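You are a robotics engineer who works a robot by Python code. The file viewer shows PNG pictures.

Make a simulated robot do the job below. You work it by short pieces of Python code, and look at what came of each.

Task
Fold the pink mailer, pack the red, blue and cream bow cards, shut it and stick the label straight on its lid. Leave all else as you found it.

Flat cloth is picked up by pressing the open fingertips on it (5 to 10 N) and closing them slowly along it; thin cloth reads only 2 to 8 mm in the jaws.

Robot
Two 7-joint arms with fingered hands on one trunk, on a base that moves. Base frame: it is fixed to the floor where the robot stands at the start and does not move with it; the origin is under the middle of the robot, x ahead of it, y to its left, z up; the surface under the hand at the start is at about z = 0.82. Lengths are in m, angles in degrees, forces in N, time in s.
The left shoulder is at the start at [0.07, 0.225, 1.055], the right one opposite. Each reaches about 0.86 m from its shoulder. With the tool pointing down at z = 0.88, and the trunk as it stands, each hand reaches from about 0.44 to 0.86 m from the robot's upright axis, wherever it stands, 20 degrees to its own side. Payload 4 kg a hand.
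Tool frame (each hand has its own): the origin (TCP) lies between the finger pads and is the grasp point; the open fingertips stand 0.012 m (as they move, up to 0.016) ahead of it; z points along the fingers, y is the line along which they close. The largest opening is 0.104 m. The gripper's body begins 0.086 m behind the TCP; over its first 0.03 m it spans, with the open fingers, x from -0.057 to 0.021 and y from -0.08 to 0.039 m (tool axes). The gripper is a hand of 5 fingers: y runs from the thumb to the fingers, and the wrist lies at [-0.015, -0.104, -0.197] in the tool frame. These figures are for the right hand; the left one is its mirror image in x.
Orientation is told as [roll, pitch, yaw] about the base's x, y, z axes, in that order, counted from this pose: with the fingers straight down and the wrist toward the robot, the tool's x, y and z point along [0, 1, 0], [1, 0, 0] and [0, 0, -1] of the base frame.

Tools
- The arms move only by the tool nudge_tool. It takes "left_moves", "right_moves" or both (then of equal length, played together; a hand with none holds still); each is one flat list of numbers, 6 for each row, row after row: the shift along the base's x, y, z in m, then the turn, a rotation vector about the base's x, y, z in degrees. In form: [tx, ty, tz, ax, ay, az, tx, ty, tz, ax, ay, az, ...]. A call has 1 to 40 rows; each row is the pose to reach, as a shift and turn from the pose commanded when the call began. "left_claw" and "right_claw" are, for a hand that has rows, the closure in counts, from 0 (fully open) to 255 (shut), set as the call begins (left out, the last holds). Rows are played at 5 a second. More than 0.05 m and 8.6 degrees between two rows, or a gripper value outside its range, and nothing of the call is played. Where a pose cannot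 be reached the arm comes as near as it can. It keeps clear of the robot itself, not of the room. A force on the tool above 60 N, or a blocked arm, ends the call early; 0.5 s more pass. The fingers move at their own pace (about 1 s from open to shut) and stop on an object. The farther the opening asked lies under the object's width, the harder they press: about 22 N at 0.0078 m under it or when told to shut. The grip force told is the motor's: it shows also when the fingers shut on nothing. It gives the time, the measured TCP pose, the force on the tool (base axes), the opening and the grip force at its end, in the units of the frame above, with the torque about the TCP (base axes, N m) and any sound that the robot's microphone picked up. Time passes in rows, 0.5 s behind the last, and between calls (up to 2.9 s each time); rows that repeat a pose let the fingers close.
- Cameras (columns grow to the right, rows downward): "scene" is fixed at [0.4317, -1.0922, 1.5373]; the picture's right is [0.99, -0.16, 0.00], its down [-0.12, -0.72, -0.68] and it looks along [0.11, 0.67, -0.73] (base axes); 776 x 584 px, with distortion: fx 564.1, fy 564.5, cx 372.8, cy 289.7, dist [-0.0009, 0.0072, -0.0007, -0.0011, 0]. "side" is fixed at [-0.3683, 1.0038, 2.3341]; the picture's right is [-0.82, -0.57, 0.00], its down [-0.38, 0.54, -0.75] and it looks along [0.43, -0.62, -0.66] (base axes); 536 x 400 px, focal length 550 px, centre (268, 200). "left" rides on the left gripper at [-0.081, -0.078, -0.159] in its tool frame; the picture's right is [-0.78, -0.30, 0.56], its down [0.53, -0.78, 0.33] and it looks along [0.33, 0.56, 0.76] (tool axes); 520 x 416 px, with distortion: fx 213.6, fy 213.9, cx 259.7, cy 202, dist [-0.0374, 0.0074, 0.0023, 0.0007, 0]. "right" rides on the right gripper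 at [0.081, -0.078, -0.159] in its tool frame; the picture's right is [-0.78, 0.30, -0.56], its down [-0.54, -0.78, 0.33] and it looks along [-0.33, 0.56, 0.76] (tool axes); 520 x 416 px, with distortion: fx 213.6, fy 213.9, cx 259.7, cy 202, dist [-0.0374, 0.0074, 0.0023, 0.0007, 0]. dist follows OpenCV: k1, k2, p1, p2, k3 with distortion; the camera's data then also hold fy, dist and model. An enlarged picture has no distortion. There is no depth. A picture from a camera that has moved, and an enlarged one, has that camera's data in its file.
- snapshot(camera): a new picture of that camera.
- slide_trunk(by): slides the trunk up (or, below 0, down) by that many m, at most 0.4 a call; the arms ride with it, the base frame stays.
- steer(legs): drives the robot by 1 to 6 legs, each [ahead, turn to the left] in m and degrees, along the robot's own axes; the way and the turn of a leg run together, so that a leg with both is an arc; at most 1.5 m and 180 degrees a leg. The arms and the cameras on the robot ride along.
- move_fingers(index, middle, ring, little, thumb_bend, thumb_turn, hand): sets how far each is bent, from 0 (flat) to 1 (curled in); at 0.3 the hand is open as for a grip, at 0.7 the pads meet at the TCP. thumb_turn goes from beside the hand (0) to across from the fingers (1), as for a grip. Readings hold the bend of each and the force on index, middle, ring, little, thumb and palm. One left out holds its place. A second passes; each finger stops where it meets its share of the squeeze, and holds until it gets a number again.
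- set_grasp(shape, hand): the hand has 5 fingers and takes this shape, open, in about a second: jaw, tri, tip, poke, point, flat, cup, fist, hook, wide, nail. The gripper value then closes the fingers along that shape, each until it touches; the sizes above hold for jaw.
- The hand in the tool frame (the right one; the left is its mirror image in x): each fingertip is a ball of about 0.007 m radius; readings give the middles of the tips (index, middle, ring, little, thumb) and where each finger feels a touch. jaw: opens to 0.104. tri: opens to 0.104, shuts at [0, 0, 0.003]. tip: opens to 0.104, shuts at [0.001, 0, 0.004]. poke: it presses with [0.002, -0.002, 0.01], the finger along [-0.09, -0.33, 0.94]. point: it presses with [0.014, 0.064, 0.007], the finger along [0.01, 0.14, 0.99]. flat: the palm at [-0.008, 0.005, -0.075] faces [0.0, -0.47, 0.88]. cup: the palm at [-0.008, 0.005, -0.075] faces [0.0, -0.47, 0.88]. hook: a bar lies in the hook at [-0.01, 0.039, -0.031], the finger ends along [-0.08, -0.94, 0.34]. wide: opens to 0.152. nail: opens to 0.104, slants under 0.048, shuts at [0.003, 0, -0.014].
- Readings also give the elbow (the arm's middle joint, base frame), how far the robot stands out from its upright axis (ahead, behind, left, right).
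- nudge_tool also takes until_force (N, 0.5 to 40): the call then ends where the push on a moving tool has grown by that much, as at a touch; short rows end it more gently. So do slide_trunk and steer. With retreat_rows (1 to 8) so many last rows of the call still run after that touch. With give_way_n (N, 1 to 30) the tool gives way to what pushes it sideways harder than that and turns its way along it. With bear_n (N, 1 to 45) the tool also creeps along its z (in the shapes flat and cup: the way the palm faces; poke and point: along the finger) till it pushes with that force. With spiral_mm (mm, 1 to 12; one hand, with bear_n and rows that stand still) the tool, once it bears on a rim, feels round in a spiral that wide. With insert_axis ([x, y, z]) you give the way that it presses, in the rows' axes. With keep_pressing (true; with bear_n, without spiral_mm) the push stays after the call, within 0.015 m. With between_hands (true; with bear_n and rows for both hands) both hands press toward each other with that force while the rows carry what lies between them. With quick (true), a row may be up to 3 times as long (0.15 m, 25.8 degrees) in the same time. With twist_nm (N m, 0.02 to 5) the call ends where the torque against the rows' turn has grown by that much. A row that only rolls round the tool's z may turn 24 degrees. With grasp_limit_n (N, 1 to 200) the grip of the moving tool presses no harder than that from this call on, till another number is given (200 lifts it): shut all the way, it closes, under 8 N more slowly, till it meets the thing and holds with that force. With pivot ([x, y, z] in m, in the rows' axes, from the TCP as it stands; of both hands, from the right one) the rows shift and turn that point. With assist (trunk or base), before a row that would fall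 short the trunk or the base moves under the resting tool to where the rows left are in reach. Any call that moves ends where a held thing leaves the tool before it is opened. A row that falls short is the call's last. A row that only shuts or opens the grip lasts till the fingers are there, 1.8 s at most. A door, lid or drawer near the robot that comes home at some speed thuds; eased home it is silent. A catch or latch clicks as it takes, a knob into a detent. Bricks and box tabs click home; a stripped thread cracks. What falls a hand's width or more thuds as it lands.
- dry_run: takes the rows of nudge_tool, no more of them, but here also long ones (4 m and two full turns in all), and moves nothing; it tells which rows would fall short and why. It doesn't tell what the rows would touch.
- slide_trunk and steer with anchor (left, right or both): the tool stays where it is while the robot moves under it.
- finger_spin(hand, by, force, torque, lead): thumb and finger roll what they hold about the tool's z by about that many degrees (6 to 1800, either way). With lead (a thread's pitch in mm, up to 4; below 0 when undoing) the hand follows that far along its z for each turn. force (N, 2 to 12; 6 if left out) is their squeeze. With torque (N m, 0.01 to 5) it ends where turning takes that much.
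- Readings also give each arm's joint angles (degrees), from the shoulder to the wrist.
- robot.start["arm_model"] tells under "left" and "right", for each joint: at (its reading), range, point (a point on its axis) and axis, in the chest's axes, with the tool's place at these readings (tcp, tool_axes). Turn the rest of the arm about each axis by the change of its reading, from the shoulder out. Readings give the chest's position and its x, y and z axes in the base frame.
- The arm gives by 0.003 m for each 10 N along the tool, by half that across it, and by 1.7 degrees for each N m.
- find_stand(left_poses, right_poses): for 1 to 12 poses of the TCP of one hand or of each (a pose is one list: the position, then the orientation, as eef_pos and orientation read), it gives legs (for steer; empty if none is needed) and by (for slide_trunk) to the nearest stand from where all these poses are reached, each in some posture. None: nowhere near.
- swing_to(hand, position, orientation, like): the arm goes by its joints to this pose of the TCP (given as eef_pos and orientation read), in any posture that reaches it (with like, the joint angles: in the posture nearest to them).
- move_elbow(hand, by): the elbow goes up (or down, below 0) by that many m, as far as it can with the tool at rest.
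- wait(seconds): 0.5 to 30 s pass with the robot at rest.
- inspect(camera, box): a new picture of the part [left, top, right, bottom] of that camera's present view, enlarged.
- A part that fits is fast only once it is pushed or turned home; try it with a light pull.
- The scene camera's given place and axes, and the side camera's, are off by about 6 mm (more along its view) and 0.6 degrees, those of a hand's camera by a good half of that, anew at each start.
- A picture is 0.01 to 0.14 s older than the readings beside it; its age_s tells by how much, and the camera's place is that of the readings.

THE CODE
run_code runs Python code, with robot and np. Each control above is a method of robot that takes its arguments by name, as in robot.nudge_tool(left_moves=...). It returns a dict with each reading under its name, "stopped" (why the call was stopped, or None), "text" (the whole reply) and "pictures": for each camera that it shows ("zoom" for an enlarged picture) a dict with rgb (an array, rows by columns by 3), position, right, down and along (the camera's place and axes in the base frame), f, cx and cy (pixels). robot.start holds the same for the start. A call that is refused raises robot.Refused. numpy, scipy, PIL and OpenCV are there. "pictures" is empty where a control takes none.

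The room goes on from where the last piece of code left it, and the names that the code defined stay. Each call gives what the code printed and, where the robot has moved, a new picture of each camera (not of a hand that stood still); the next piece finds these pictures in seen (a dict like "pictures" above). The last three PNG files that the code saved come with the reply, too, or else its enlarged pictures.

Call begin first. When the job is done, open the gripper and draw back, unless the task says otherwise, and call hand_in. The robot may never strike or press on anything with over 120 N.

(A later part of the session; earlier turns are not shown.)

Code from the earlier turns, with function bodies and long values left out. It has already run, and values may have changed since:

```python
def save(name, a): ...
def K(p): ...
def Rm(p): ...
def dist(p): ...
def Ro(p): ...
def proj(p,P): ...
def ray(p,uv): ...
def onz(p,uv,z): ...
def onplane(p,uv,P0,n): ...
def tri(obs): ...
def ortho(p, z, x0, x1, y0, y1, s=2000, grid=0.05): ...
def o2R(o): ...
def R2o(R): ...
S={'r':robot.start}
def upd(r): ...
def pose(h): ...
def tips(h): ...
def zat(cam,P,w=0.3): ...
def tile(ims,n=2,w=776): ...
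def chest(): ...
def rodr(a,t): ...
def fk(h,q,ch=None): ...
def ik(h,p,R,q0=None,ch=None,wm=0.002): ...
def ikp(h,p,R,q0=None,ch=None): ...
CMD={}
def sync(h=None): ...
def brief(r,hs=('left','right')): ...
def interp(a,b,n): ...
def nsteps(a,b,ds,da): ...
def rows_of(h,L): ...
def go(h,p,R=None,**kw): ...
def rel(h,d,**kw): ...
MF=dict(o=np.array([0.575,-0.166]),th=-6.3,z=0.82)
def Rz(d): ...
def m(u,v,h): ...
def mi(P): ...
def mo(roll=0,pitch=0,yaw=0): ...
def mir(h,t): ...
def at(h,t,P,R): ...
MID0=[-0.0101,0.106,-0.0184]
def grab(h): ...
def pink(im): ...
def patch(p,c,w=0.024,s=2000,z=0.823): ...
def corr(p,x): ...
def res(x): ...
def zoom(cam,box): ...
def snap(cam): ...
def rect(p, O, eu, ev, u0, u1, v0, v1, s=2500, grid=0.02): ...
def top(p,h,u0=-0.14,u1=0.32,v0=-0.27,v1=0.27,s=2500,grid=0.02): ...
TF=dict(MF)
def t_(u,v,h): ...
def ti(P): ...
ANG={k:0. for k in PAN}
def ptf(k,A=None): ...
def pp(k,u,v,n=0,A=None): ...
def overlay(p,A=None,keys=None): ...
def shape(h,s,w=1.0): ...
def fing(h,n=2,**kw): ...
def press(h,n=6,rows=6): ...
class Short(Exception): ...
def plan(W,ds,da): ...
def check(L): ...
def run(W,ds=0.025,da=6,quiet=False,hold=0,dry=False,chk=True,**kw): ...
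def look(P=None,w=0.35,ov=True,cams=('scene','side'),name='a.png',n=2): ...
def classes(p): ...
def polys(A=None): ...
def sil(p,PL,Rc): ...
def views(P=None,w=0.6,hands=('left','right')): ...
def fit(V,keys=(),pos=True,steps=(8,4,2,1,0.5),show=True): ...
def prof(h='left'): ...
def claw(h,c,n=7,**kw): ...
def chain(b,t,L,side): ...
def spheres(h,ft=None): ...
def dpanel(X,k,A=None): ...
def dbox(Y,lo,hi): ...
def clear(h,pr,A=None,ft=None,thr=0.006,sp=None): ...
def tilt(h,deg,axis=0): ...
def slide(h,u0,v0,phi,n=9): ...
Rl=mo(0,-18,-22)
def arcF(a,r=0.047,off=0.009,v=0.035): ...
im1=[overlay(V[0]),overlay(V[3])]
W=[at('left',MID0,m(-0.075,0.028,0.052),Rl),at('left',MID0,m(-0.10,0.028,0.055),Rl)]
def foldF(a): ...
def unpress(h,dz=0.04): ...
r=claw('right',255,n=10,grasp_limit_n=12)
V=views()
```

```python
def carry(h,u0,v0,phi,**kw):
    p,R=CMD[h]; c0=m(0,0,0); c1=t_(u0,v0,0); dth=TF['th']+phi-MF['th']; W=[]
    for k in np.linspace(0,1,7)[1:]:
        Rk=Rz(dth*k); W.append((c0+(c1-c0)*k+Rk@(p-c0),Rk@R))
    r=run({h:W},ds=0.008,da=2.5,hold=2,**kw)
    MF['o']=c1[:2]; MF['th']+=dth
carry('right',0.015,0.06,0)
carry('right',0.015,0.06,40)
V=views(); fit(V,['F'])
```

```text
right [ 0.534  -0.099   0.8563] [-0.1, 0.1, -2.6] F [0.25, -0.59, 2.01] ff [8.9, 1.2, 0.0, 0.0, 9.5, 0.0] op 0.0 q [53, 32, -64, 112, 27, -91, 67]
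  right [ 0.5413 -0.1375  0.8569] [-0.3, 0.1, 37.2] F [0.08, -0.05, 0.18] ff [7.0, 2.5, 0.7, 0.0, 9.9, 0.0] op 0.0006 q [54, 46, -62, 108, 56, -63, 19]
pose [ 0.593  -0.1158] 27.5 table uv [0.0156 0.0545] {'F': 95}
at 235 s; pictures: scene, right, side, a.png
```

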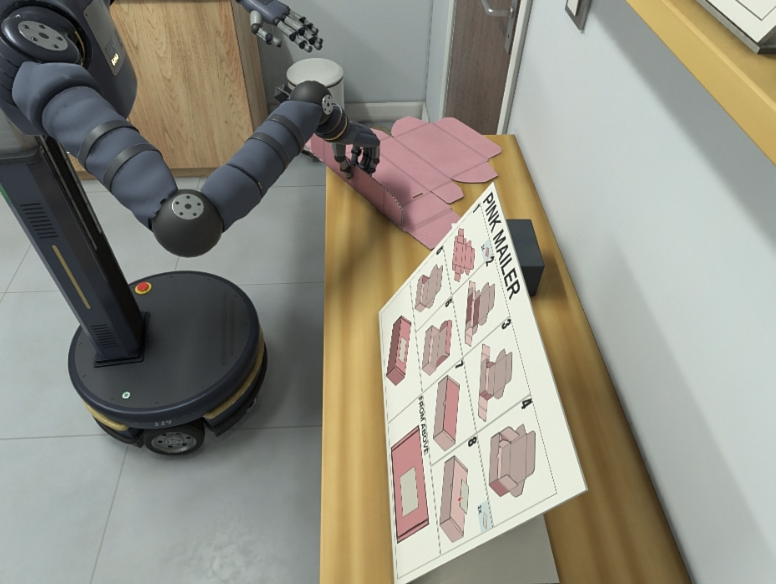

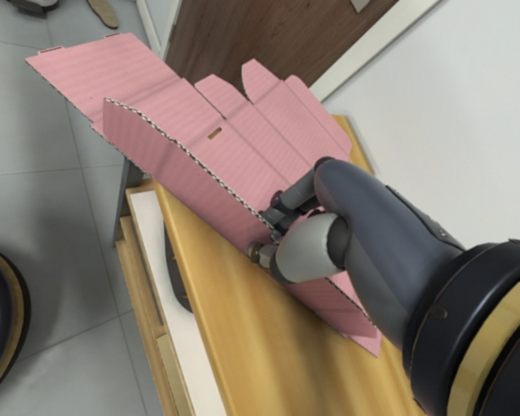

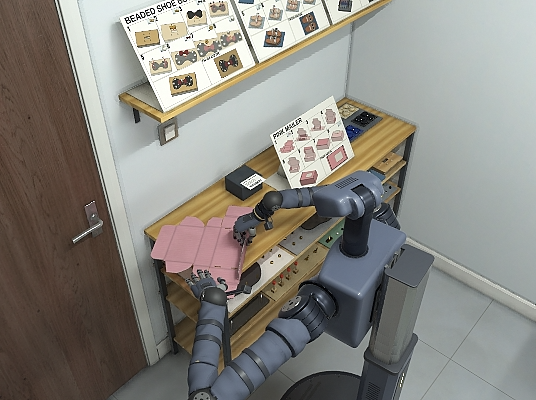

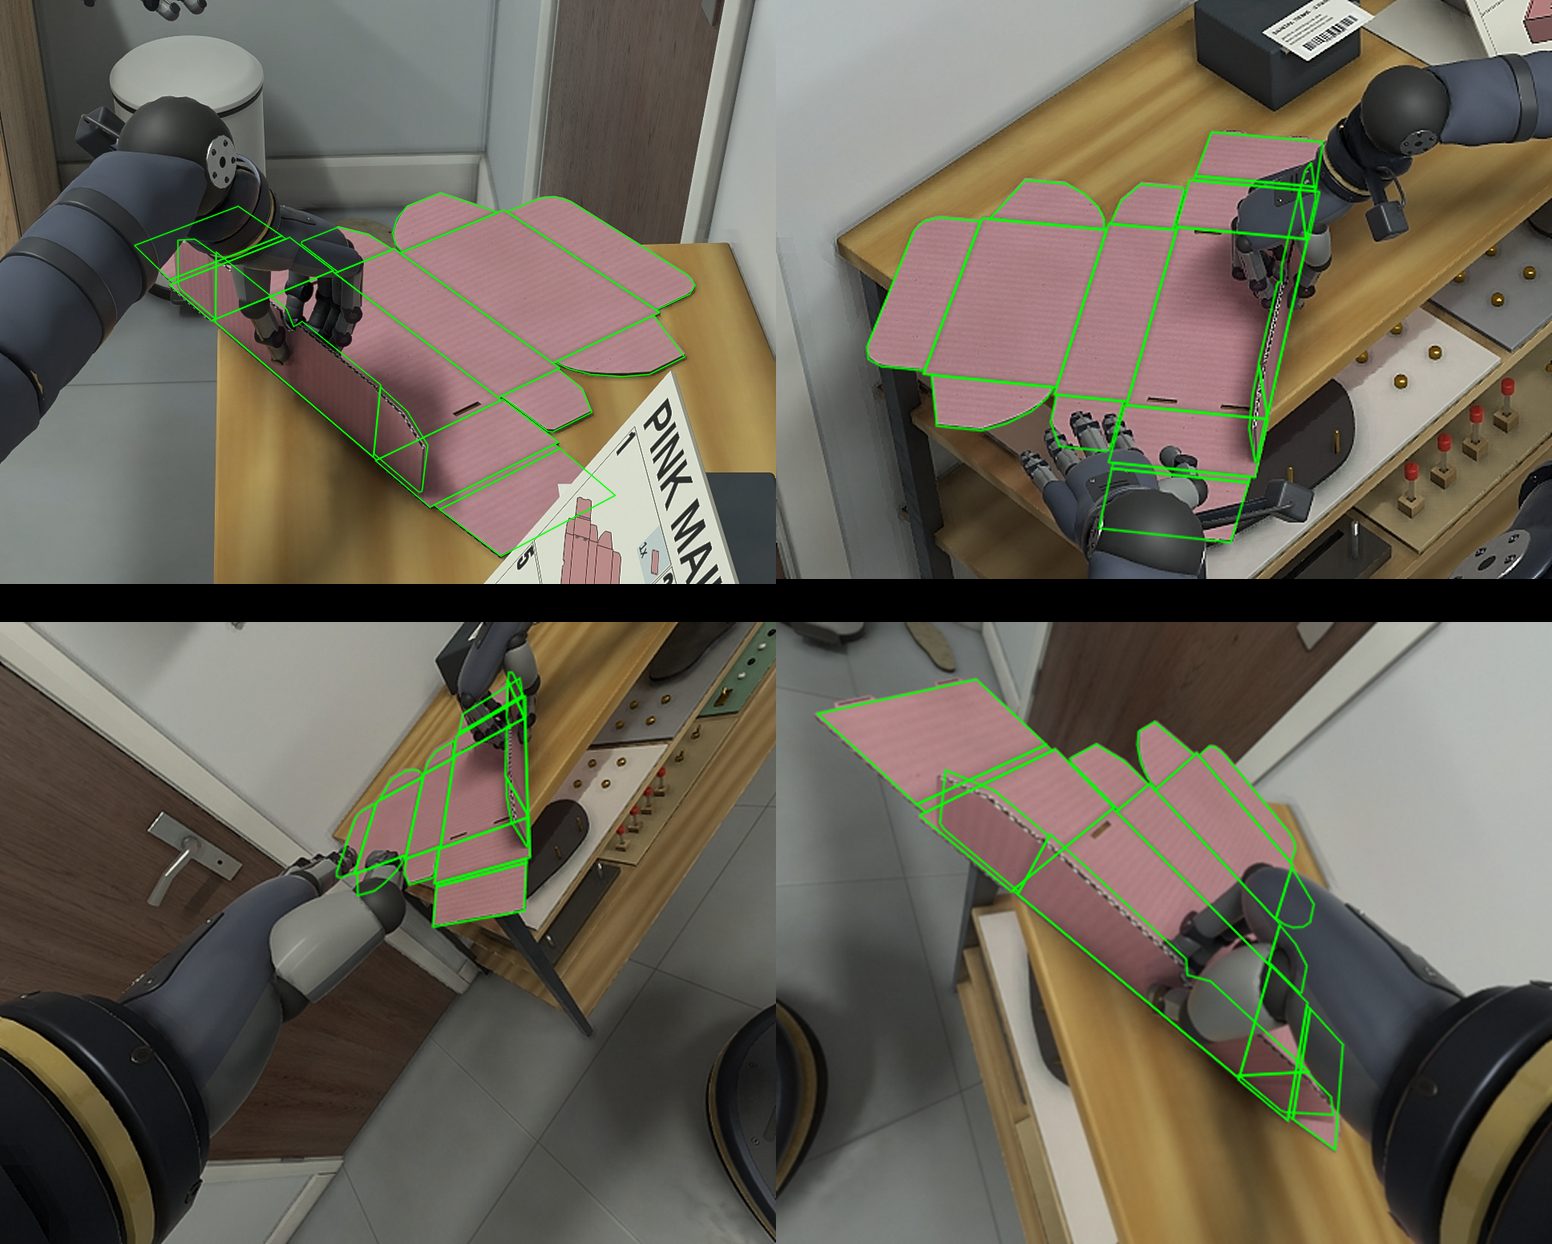

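```python
carry('right',0.015,0.072,39,quiet=True)
claw('right',83,n=6)
V=views(); ANG['F']=91; fit(V,['F'])
go('right',m(-0.043,0.04,0.03),mo(0,1.5,0),quiet=True,ds=0.01)
rel('right',[0,0,-0.025],ds=0.003,until_force=2.5,quiet=True); press('right',16,8); print(mi(tips('right')))
shape('left','point'); r=fing('left',2,index=0); print(r['left_fingertips'])
ITL=mir('left',r['left_fingertips'][0])
def vax(): return Rz(MF['th'])[:,1]
def uax(): return Rz(MF['th'])[:,0]
def arcB(a,r=0.115,off=0.009,v=0.088):
    a=np.radians(a); return m(0.0593+r*np.cos(a)+off*np.sin(a),v,0.002+r*np.sin(a)-off*np.cos(a))
RB0=mo(0,-38,-90)
def RB(a): return rodr(-vax(),np.radians(max(a,0)/3))@RB0
W0=[at('left',ITL,m(0.10,0.27,0.12),mo(0,-25,-80)),at('left',ITL,m(0.175,0.19,0.03),RB0),at('left',ITL,m(0.175,0.185,-0.018),RB0),at('left',ITL,m(0.175,0.088,-0.018),RB0)]
for w in W0: print(clear('left',w))
W1=[at('left',ITL,arcB(a),RB(a)) for a in range(0,101,10)]
for a,w in zip(range(0,101,10),W1): print(a,clear('left',w,dict(ANG,B=a)),{k:v for k,v in clear('right',pose('right'),dict(ANG,B=a)).items() if k not in('base','TABLE')})
run({'left':W0+W1},dry=True)
```

```text
pose [ 0.5943 -0.1014] 30.1 table uv [0.0153 0.069 ] {'F': 90}
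  off right 0.0031 0.2
STOPPED: stopped in row 7 (right hand): the force on the tool changed by as much as was asked; the commanded pose now lies on the row's line, as far along as the tool got
  right [ 0.5367 -0.0879  0.8351] [0.1, 1.4, 30.0] F [-0.5, -0.6, 1.4] ff [0.0, 1.1, 0.0, 0.0, 0.0, 0.1] op 0.068 q [54, 38, -65, 107, 45, -68, 34]
  right [ 0.5369 -0.0889  0.8332] [-0.1, -0.3, 29.8] F [-0.67, -1.78, 12.99] ff [0.0, 14.8, 0.1, 0.0, 0.0, 0.1] op 0.0681 q [53, 38, -65, 108, 43, -67, 34]
[[-0.0018  0.0453  0.0092]
 [-0.0029  0.0283  0.0099]
 [-0.0016  0.0125  0.0134]
 [-0.0009 -0.0026  0.0259]
 [-0.0858  0.0389  0.0098]]
[[-0.009, 0.0737, -0.0043], [0.0101, -0.0066, -0.0582], [0.0243, -0.0087, -0.0629], [0.0372, -0.0104, -0.0668], [-0.0185, 0.0308, -0.0268]]
{}
{}
{}
{'lid': ('ind1', 5.9), 'dL': ('ind0', -9.9)}
0 {'lid': ('ind2', -4.2), 'dL': ('ind1', -9.2)} {'F': ('thumb0', 2.9)}
10 {'lid': ('ind2', -4.2), 'dL': ('ind1', -9.2)} {'F': ('thumb0', 2.9)}
20 {'lid': ('ind2', -4.2), 'dL': ('ind1', -9.1)} {'F': ('thumb0', 2.9)}
30 {'lid': ('ind2', -4.1), 'dL': ('ind1', -8.9)} {'F': ('thumb0', 2.9)}
40 {'lid': ('ind2', -4.0), 'dL': ('ind1', -8.9)} {'F': ('thumb0', 2.9)}
50 {'lid': ('ind2', -3.8), 'dL': ('ind1', -9.4)} {'F': ('thumb0', 2.9)}
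60 {'lid': ('ind2', -3.5), 'dL': ('ind1', -9.4)} {'F': ('thumb0', 2.9)}
70 {'lid': ('ind2', -3.2), 'dL': ('ind1', -9.4)} {'F': ('thumb0', 2.9)}
80 {'lid': ('ind2', -2.9), 'dL': ('ind1', -9.2)} {'F': ('thumb0', 2.9)}
90 {'lid': ('ind2', -2.5), 'dL': ('ind0', -9.5)} {'F': ('thumb0', 2.9)}
100 {'lid': ('ind2', -2.1), 'dL': ('ind0', -9.8)} {'F': ('thumb0', 2.9)}
dry: ok 29
at 250 s; pictures: scene, right, left, side, a.png
```

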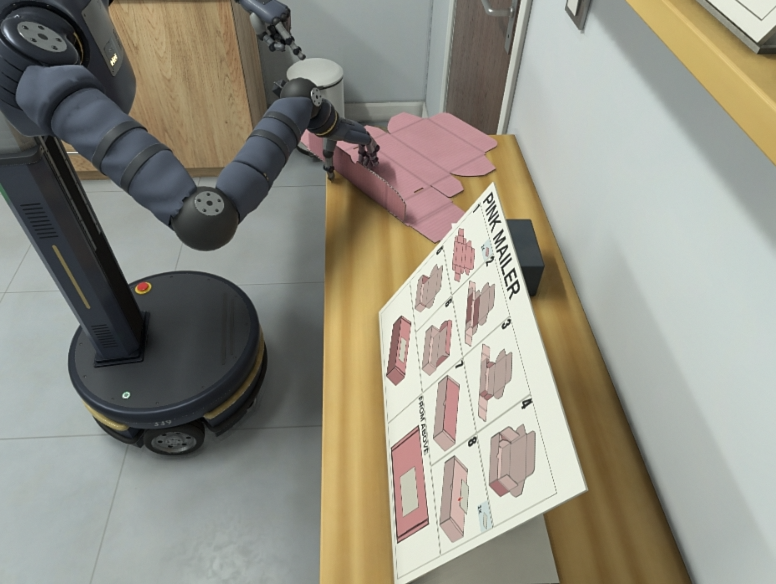

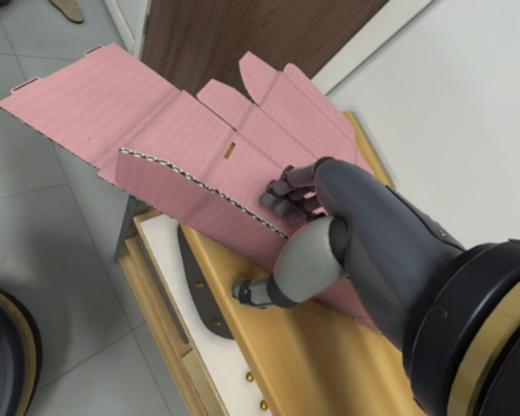

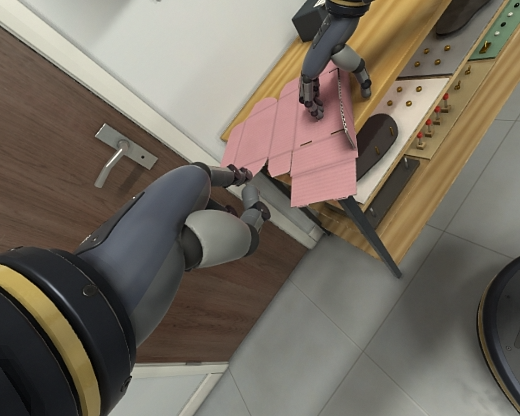

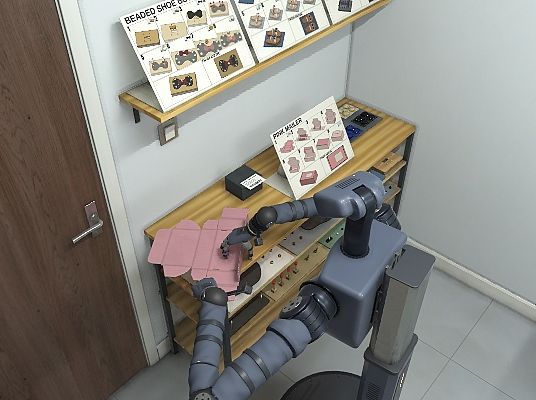

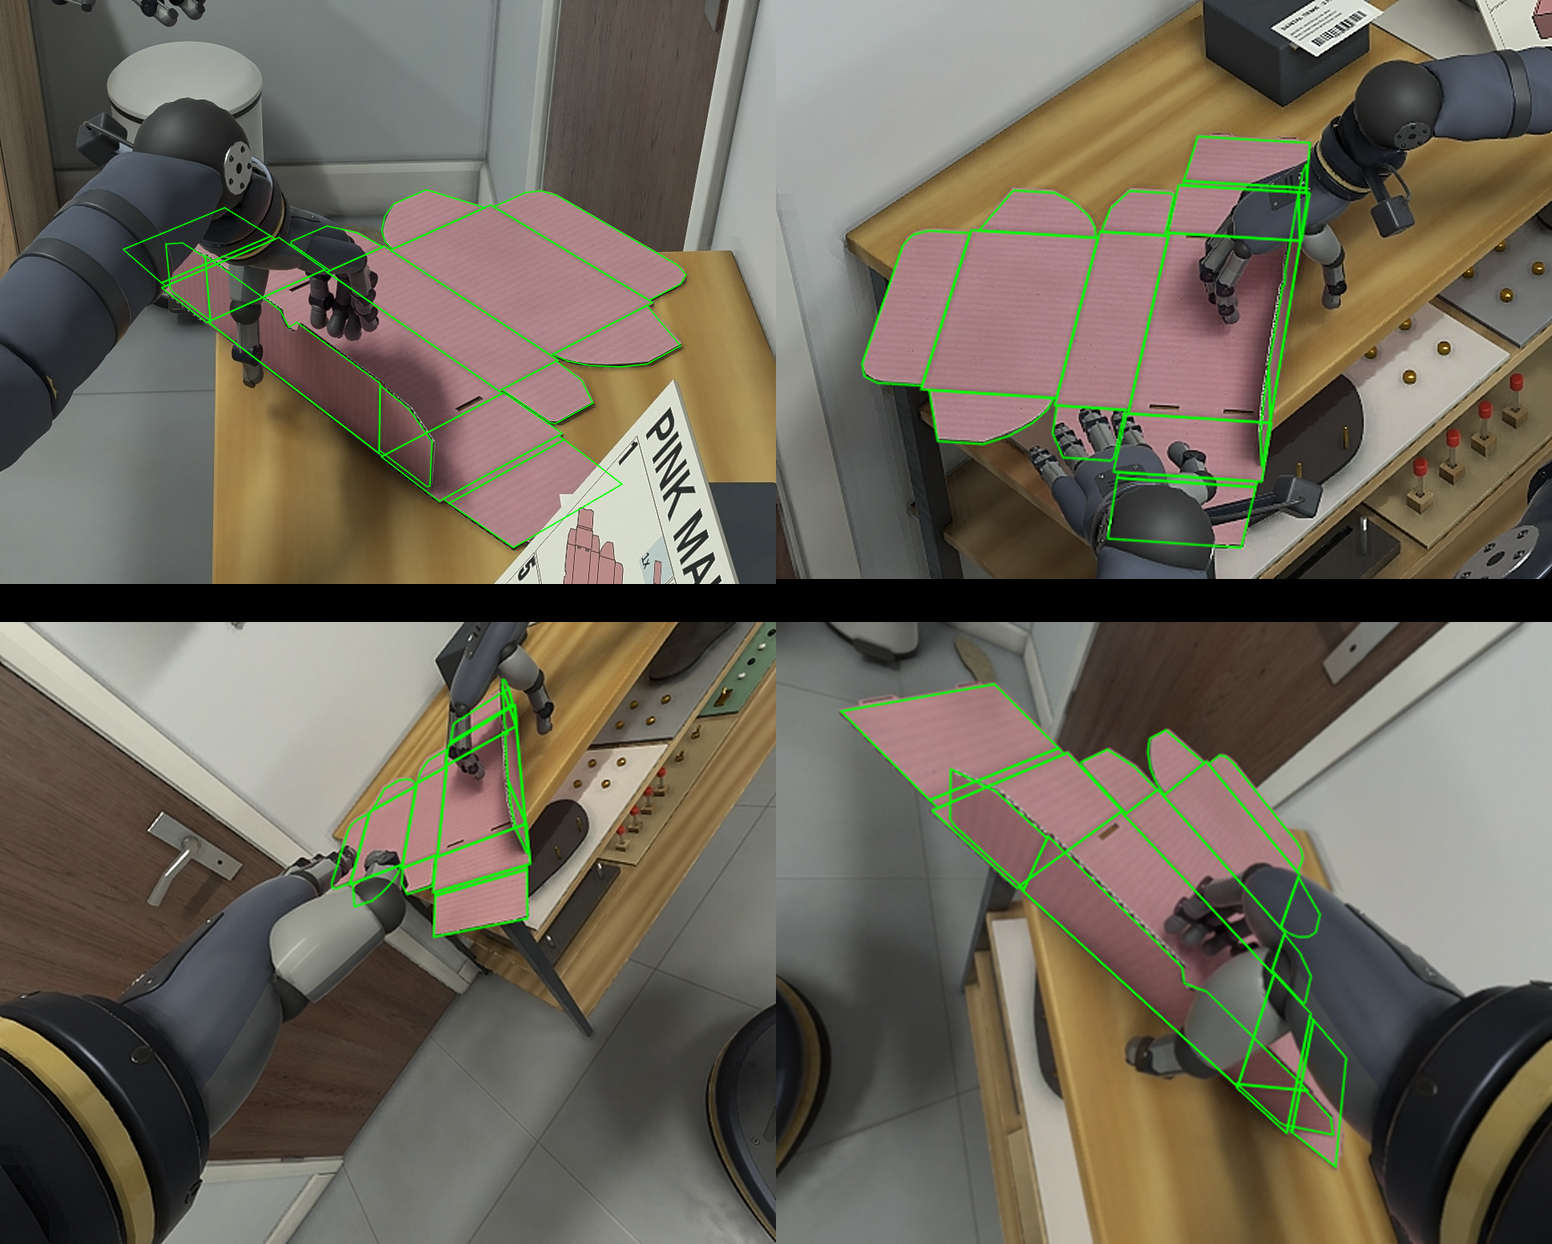

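```python
r=fing('left',1,index=0); print(r['left_bend'],r['left_fingertips'],r['left_finger forces'])
shape('left','flat'); print(S['r']['left_bend'])
r=fing('left',3,middle=1,ring=1,little=1); print(r['left_bend'],r['left_fingertips'],r['left_finger forces'])
r=fing('left',3,thumb_bend=0.85,thumb_turn=1); print(r['left_bend'],r['left_fingertips'],r['left_finger forces'])
```

```text
[0.01, 1.0, 1.0, 1.0, 0.98, 0.87] [[-0.0112, 0.0945, -0.022], [0.0101, -0.0066, -0.0582], [0.0243, -0.0087, -0.0629], [0.0372, -0.0104, -0.0668], [-0.0185, 0.0308, -0.0268]] [0.0, 0.0, 0.0, 0.0, 0.0, 0.0]
[0.0, 0.0, 0.0, 0.0, 0.7, 0.0]
[0.0, 0.87, 0.87, 0.85, 0.33, 0.14] [[-0.0111, 0.0961, -0.0236], [0.0113, -0.0214, -0.029], [0.0227, -0.0247, -0.0353], [0.0382, -0.0203, -0.0349], [-0.0409, 0.0564, -0.0472]] [0.0, 0.0, 0.1, 0.0, 0.1, 0.0]
[0.0, 1.0, 1.0, 1.0, 0.91, 0.96] [[-0.0111, 0.0961, -0.0236], [0.0101, -0.0074, -0.0574], [0.0254, -0.0088, -0.0629], [0.0418, -0.0108, -0.0672], [-0.0073, 0.0191, -0.0137]] [0.1, 0.1, 0.0, 0.0, 0.0, 0.0]
at 261 s; pictures: scene, left, side
```

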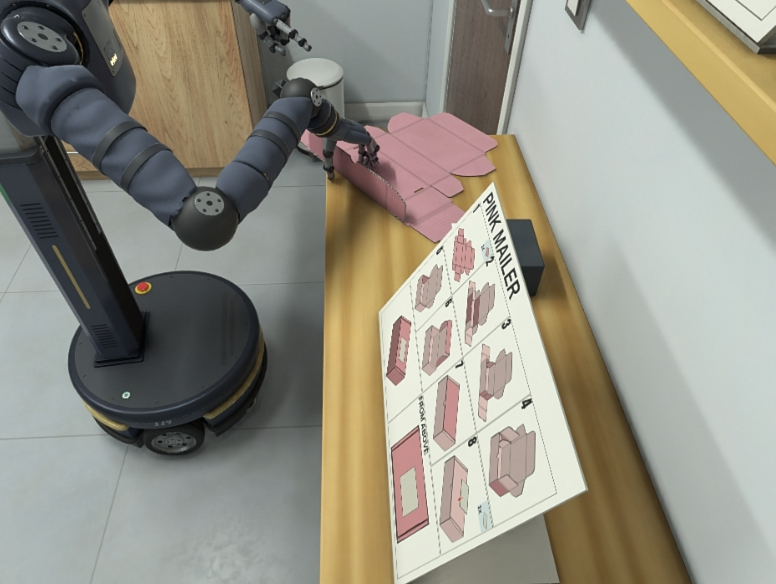

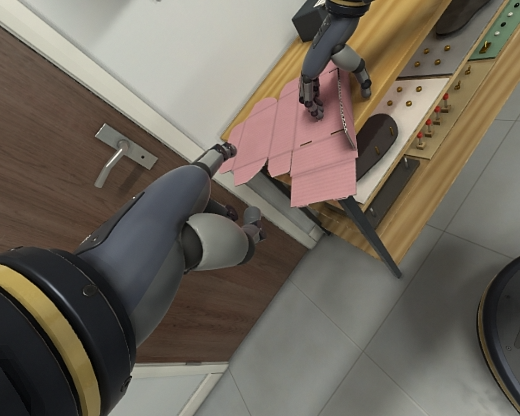

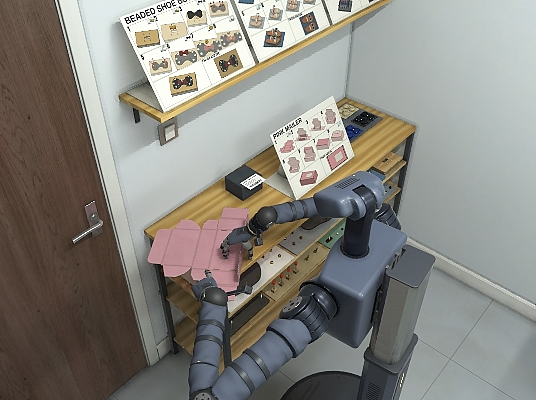

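```python
ITL=mir('left',S['r']['left_fingertips'][0])
RB0=mo(0,-41,-90)
W0=[at('left',ITL,m(0.10,0.27,0.12),mo(0,-25,-80)),at('left',ITL,m(0.175,0.19,0.03),RB0),at('left',ITL,m(0.175,0.185,-0.018),RB0),at('left',ITL,m(0.175,0.085,-0.018),RB0)]
for w in W0: print(clear('left',w))
W1=[at('left',ITL,arcB(a,v=0.085),RB(a)) for a in range(0,101,10)]
for a,w in zip(range(0,101,10),W1): print(a,clear('left',w,dict(ANG,B=a)))
if run({'left':W0+W1},dry=True):
    run({'left':W0},ds=0.02,hold=2); print(mi(tips('left'))[0])
    run({'left':W1[:5]},ds=0.008,hold=3); brief(S['r'],['right'])
    ANG['B']=38
    V=views(); fit(V,['B','lid'])
```

```text
{}
{}
{}
{}
0 {'lid': ('ind2', -0.3), 'dL': ('ind0', -1.2)}
10 {'lid': ('ind2', -0.3), 'dL': ('ind0', -1.3)}
20 {'lid': ('ind2', -0.4), 'dL': ('ind0', -1.3)}
30 {'lid': ('ind2', -0.4), 'dL': ('ind0', -1.4)}
40 {'lid': ('ind2', -0.4), 'dL': ('ind0', -1.5)}
50 {'lid': ('ind2', -0.4), 'dL': ('ind0', -1.6)}
60 {'lid': ('ind2', -0.4), 'dL': ('ind0', -1.6)}
70 {'lid': ('ind2', -0.4), 'dL': ('ind0', -1.7)}
80 {'lid': ('ind2', -0.4), 'dL': ('ind0', -1.7)}
90 {'lid': ('ind2', -0.4), 'dL': ('ind0', -1.8)}
100 {'lid': ('ind2', -0.4), 'dL': ('ind0', -1.8)}
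dry: ok 29
  left [0.6845 0.1153 0.7221] [0.3, -40.8, -59.8] F [-0.09, -0.05, -0.15] ff [0.1, 0.0, 0.0, 0.0, 0.1, 0.1] op 0.0612 q [47, 14, -37, 24, 130, -57, -111]
[ 0.1756  0.0849 -0.0173]
  left [0.6802 0.1137 0.8121] [17.7, -39.6, -70.9] F [1.3, 0.26, -2.07] ff [2.1, 0.0, 0.0, 0.1, 0.0, 0.0] op 0.0598 q [41, 28, -42, 62, 124, -39, -98]
  right [ 0.5368 -0.0871  0.8339] [-0.2, -0.4, 30.0] F [-3.33, -3.15, 17.09] ff [0.0, 17.0, 0.0, 0.0, 0.0, 0.0] op 0.0685 q [53, 38, -65, 108, 43, -67, 34]
pose [ 0.6023 -0.1019] 31.1 table uv [0.0233 0.0694] {'F': 90, 'B': 40, 'lid': 6}
at 270 s; pictures: scene, left, side, a.png
```

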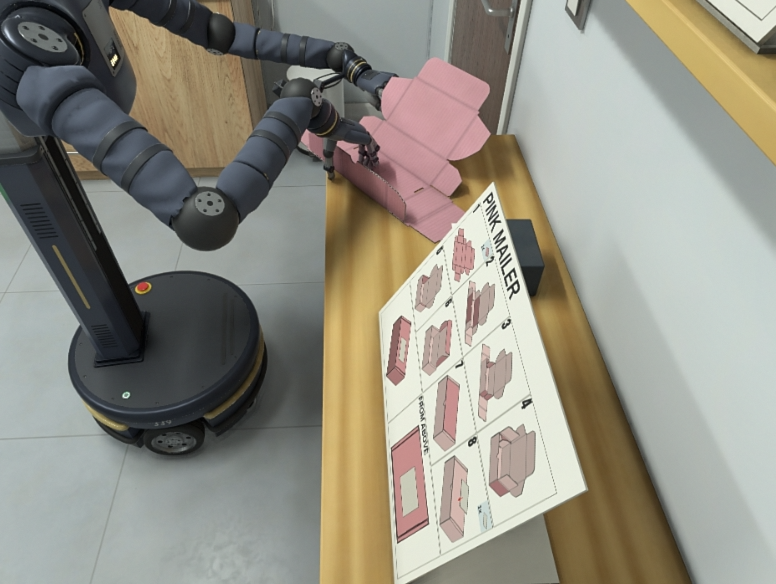

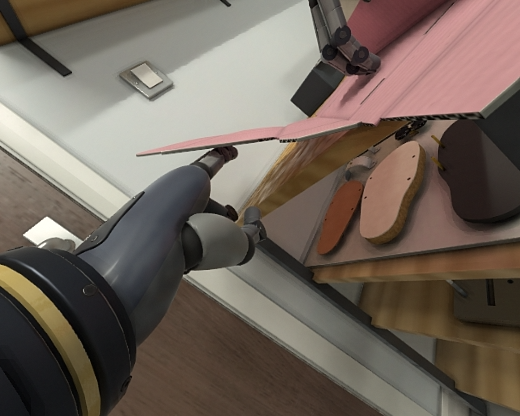

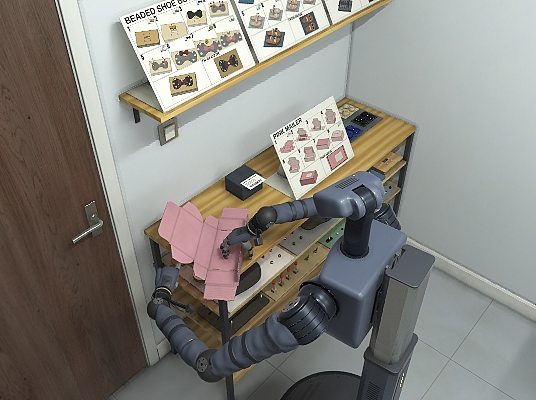

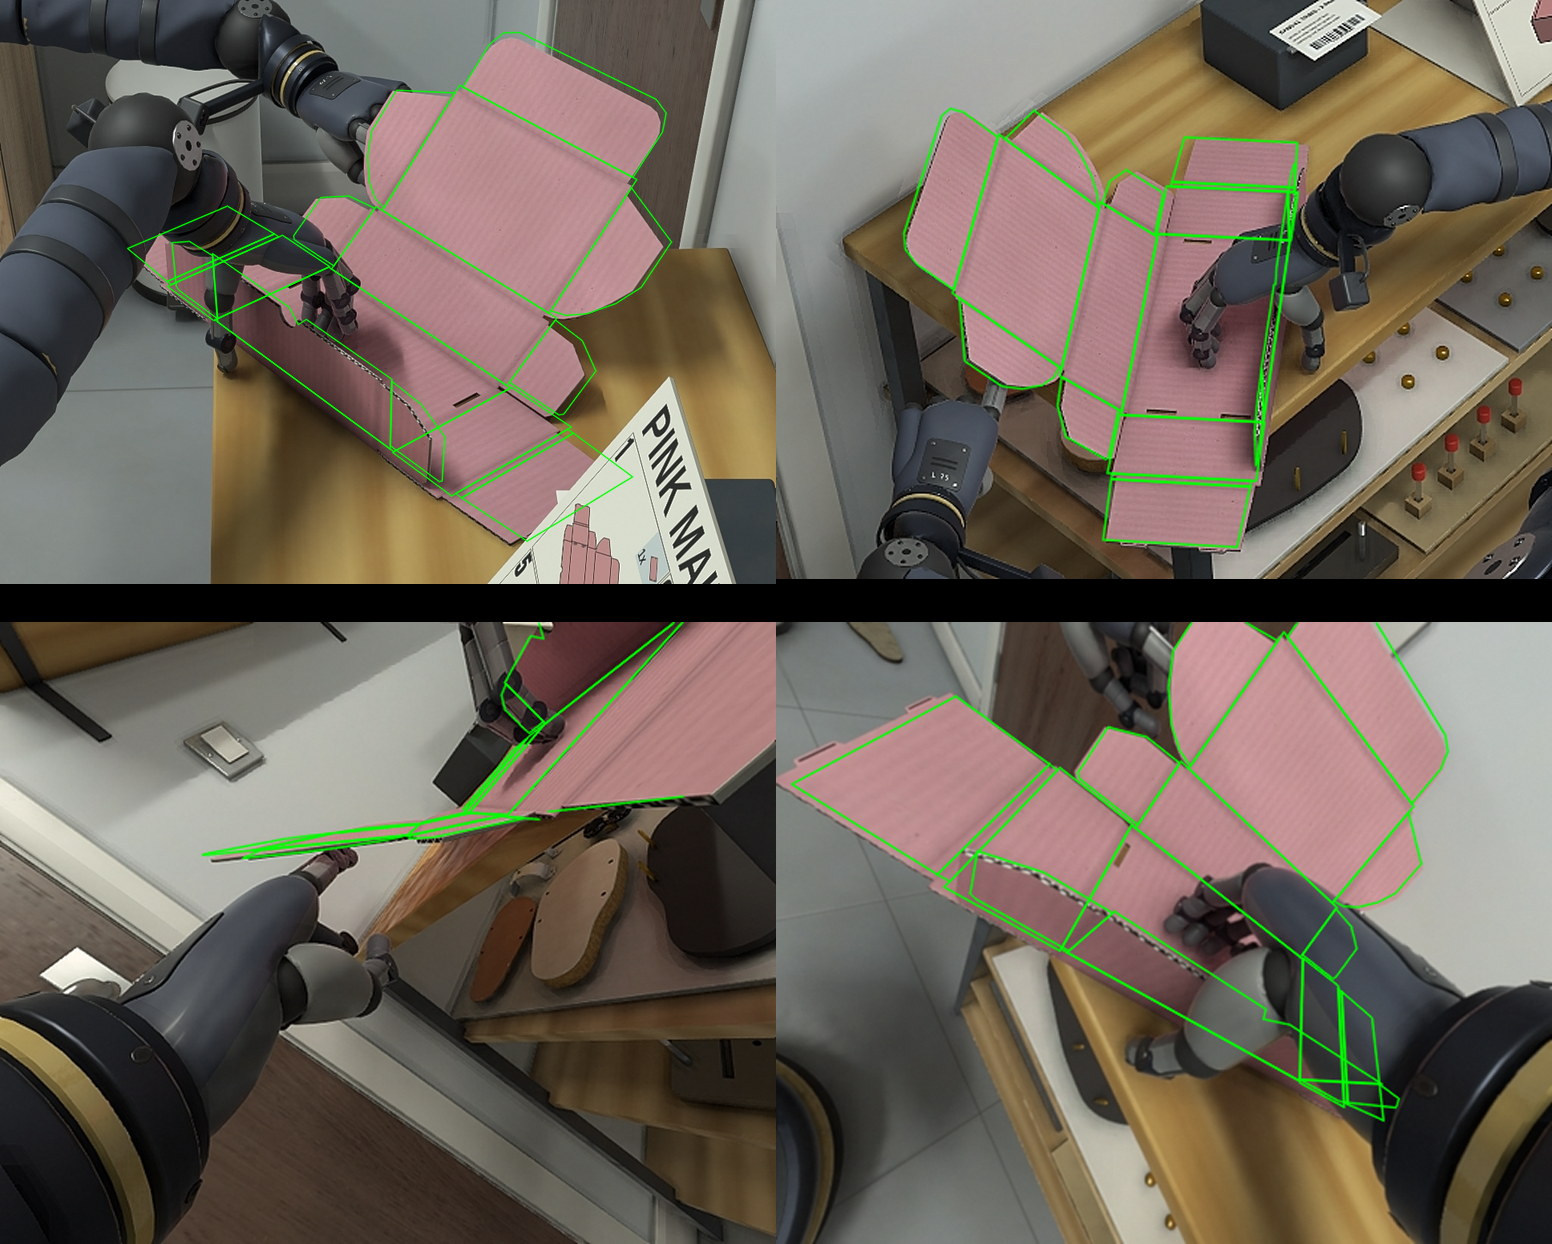

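```python
MF['o']=np.array([0.5943,-0.1014]); MF['th']=30.1
run({'left':W1[5:]},ds=0.008,hold=3); brief(S['r'],['right'])
ANG['B']=95; ANG['lid']=12
V=views(m(0.04,0,0.08)); fit(V,['B','lid'],pos=False); fit(V,['B','lid','dL'],steps=(2,1,0.5))
```

```text
left [0.6127 0.0745 0.8757] [40.9, -33.2, -85.2] F [1.49, 0.75, 0.28] ff [1.6, 0.0, 0.0, 0.0, 0.0, 0.0] op 0.061 q [41, 43, -58, 96, 104, -13, -83]
  right [ 0.5368 -0.0882  0.8352] [-0.2, -0.5, 30.0] F [-3.2, -2.95, 17.31] ff [0.0, 17.6, 0.0, 0.1, 0.1, 0.1] op 0.0685 q [53, 38, -65, 108, 42, -66, 34]
pose [ 0.5943 -0.1014] 30.1 table uv [0.0153 0.069 ] {'F': 90, 'B': 98, 'lid': 4}
pose [ 0.5943 -0.0994] 30.1 table uv [0.0151 0.071 ] {'F': 90, 'B': 98, 'lid': 4, 'dL': 2}
at 274 s; pictures: scene, left, side, a.png
```

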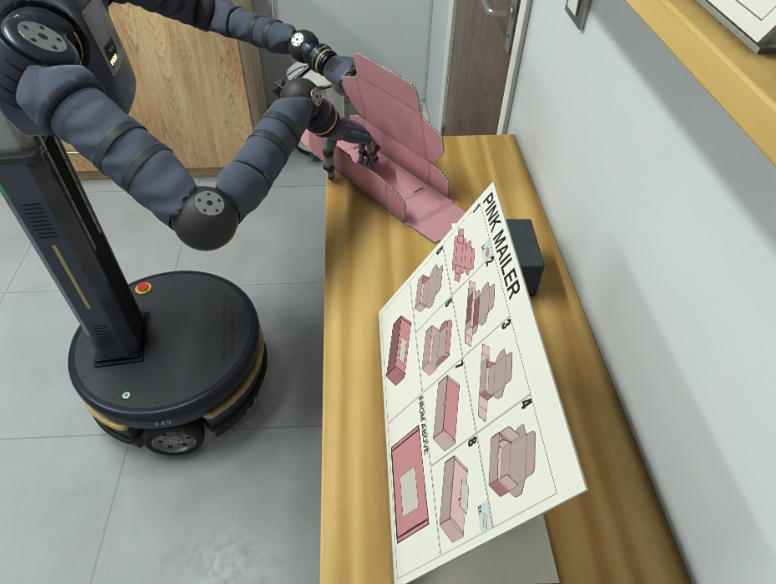

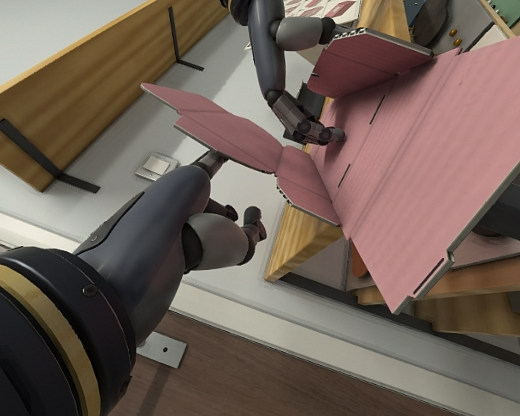

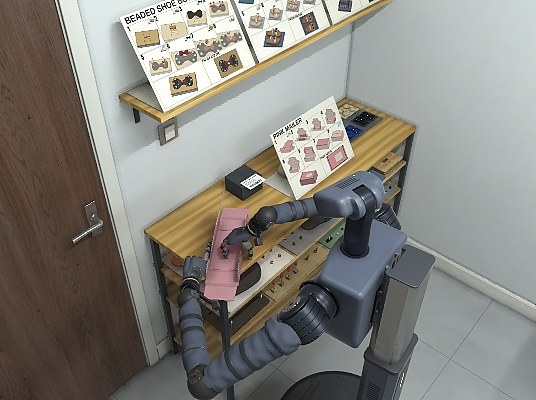

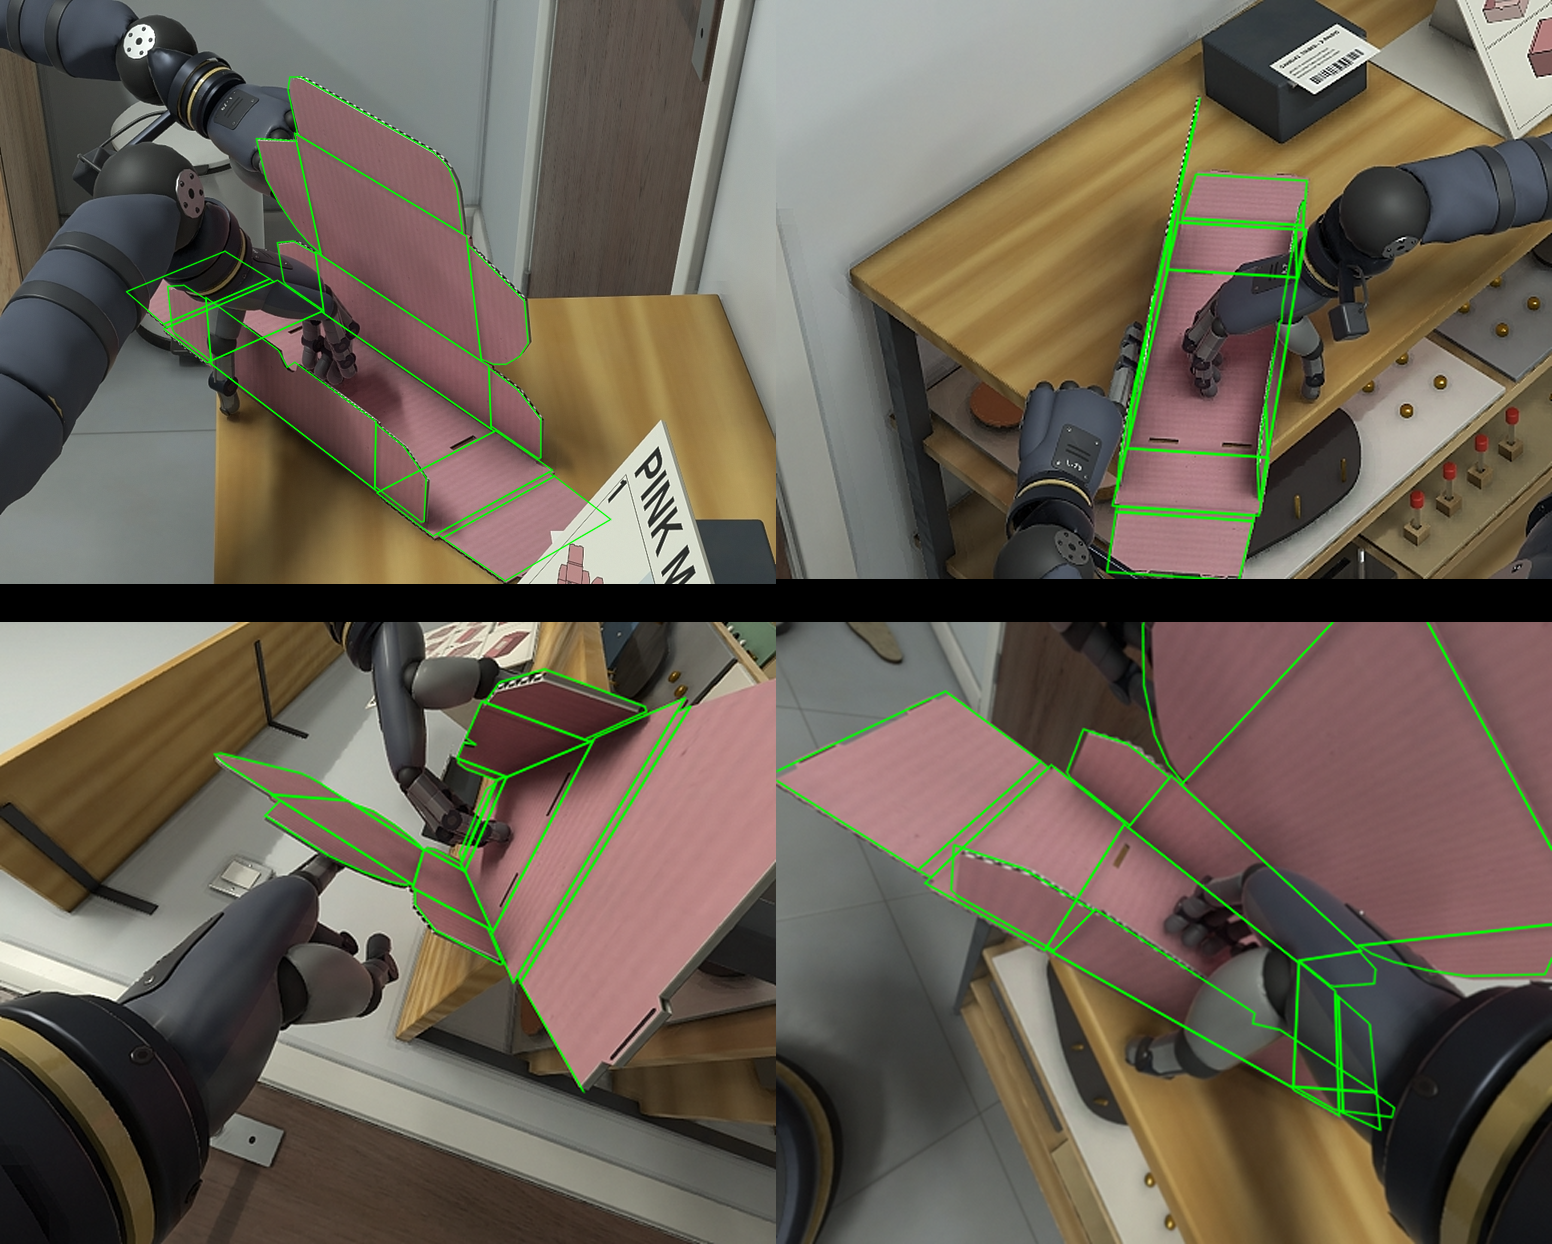

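```python
run({'left':[at('left',ITL,arcB(a,v=0.085),RB(a)) for a in (90,80,70,60,50,45)]},ds=0.012,hold=3)
ANG['B']=58; ANG['lid']=0; ANG['dL']=0
V=views(m(0.04,0,0.08)); fit(V,['B','lid'],pos=False); fit(V,['B','lid','dL'],steps=(2,1,0.5))
JAW={}
def jawtips(op):
    y=op/2+0.007; return [[0.006,y,0.004],[-0.011,y,0.004],[-0.028,y+0.001,0],[-0.043,y+0.001,-0.012-0.007*op/0.104],[0,-y-0.001,0.003]]
for yaw,u,v,op in ((20,0.0,-0.20,0.05),(30,0.0,-0.20,0.05),(45,0.005,-0.195,0.03)):
    pr=(m(u,v,0.014),mo(0,0,yaw))
    print(yaw,[{k:x for k,x in clear('right',pr,dict(ANG,B=b,lid=5),ft=jawtips(op),thr=0.012).items() if k not in('TABLE',)} for b in (90,135)]); ikp('right',*pr)
```

```text
left [0.6779 0.1123 0.8226] [19.8, -39.5, -72.7] F [0.15, 0.06, 0.02] ff [0.1, 0.0, 0.0, 0.1, 0.0, 0.1] op 0.0617 q [41, 29, -42, 64, 123, -38, -98]
pose [ 0.5943 -0.0994] 30.1 table uv [0.0151 0.071 ] {'F': 90, 'B': 58, 'lid': 1}
pose [ 0.5943 -0.1009] 30.1 table uv [0.0152 0.0695] {'F': 90, 'B': 58, 'lid': 1, 'dL': 2}
20 [{'oR': ('ind2', 5.4), 'sR': ('ind2', 1.0), 'iR': ('ind2', -1.0)}, {'eBR': ('ind1', 10.8), 'oR': ('ind2', 5.4), 'sR': ('ind2', 1.0), 'iR': ('ind2', -1.0)}]
right q [ 63.  31. -49.  47.  83. -66. -49.] err 0.0000 0.0 margin 45 elbow [ 0.33 -0.38  1.03] wrist [ 0.64 -0.36  1.03]
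30 [{'oR': ('ind2', 1.8), 'sR': ('ind2', -0.9), 'iR': ('ind2', -1.0)}, {'eBR': ('ind1', 5.3), 'oR': ('ind2', 1.8), 'sR': ('ind2', -0.9), 'iR': ('ind2', -1.0)}]
right q [ 66.  28. -49.  37.  87. -71. -64.] err 0.0000 0.0 margin 35 elbow [ 0.35 -0.37  1.05] wrist [ 0.66 -0.37  1.03]
45 [{'eBR': ('mid0', 6.8), 'oR': ('ind2', -0.2), 'sR': ('ind2', -1.0), 'iR': ('mid2', -1.0)}, {'eBR': ('ind1', 2.3), 'oR': ('ind2', -0.2), 'sR': ('ind2', -1.0), 'iR': ('mid2', -1.0)}]
right q [ 77.  16. -60.   7. 100. -79. -92.] err 0.0025 0.8 margin 5 elbow [ 0.38 -0.3   1.09] wrist [ 0.68 -0.37  1.03]
at 277 s; pictures: scene, left, side, a.png
```

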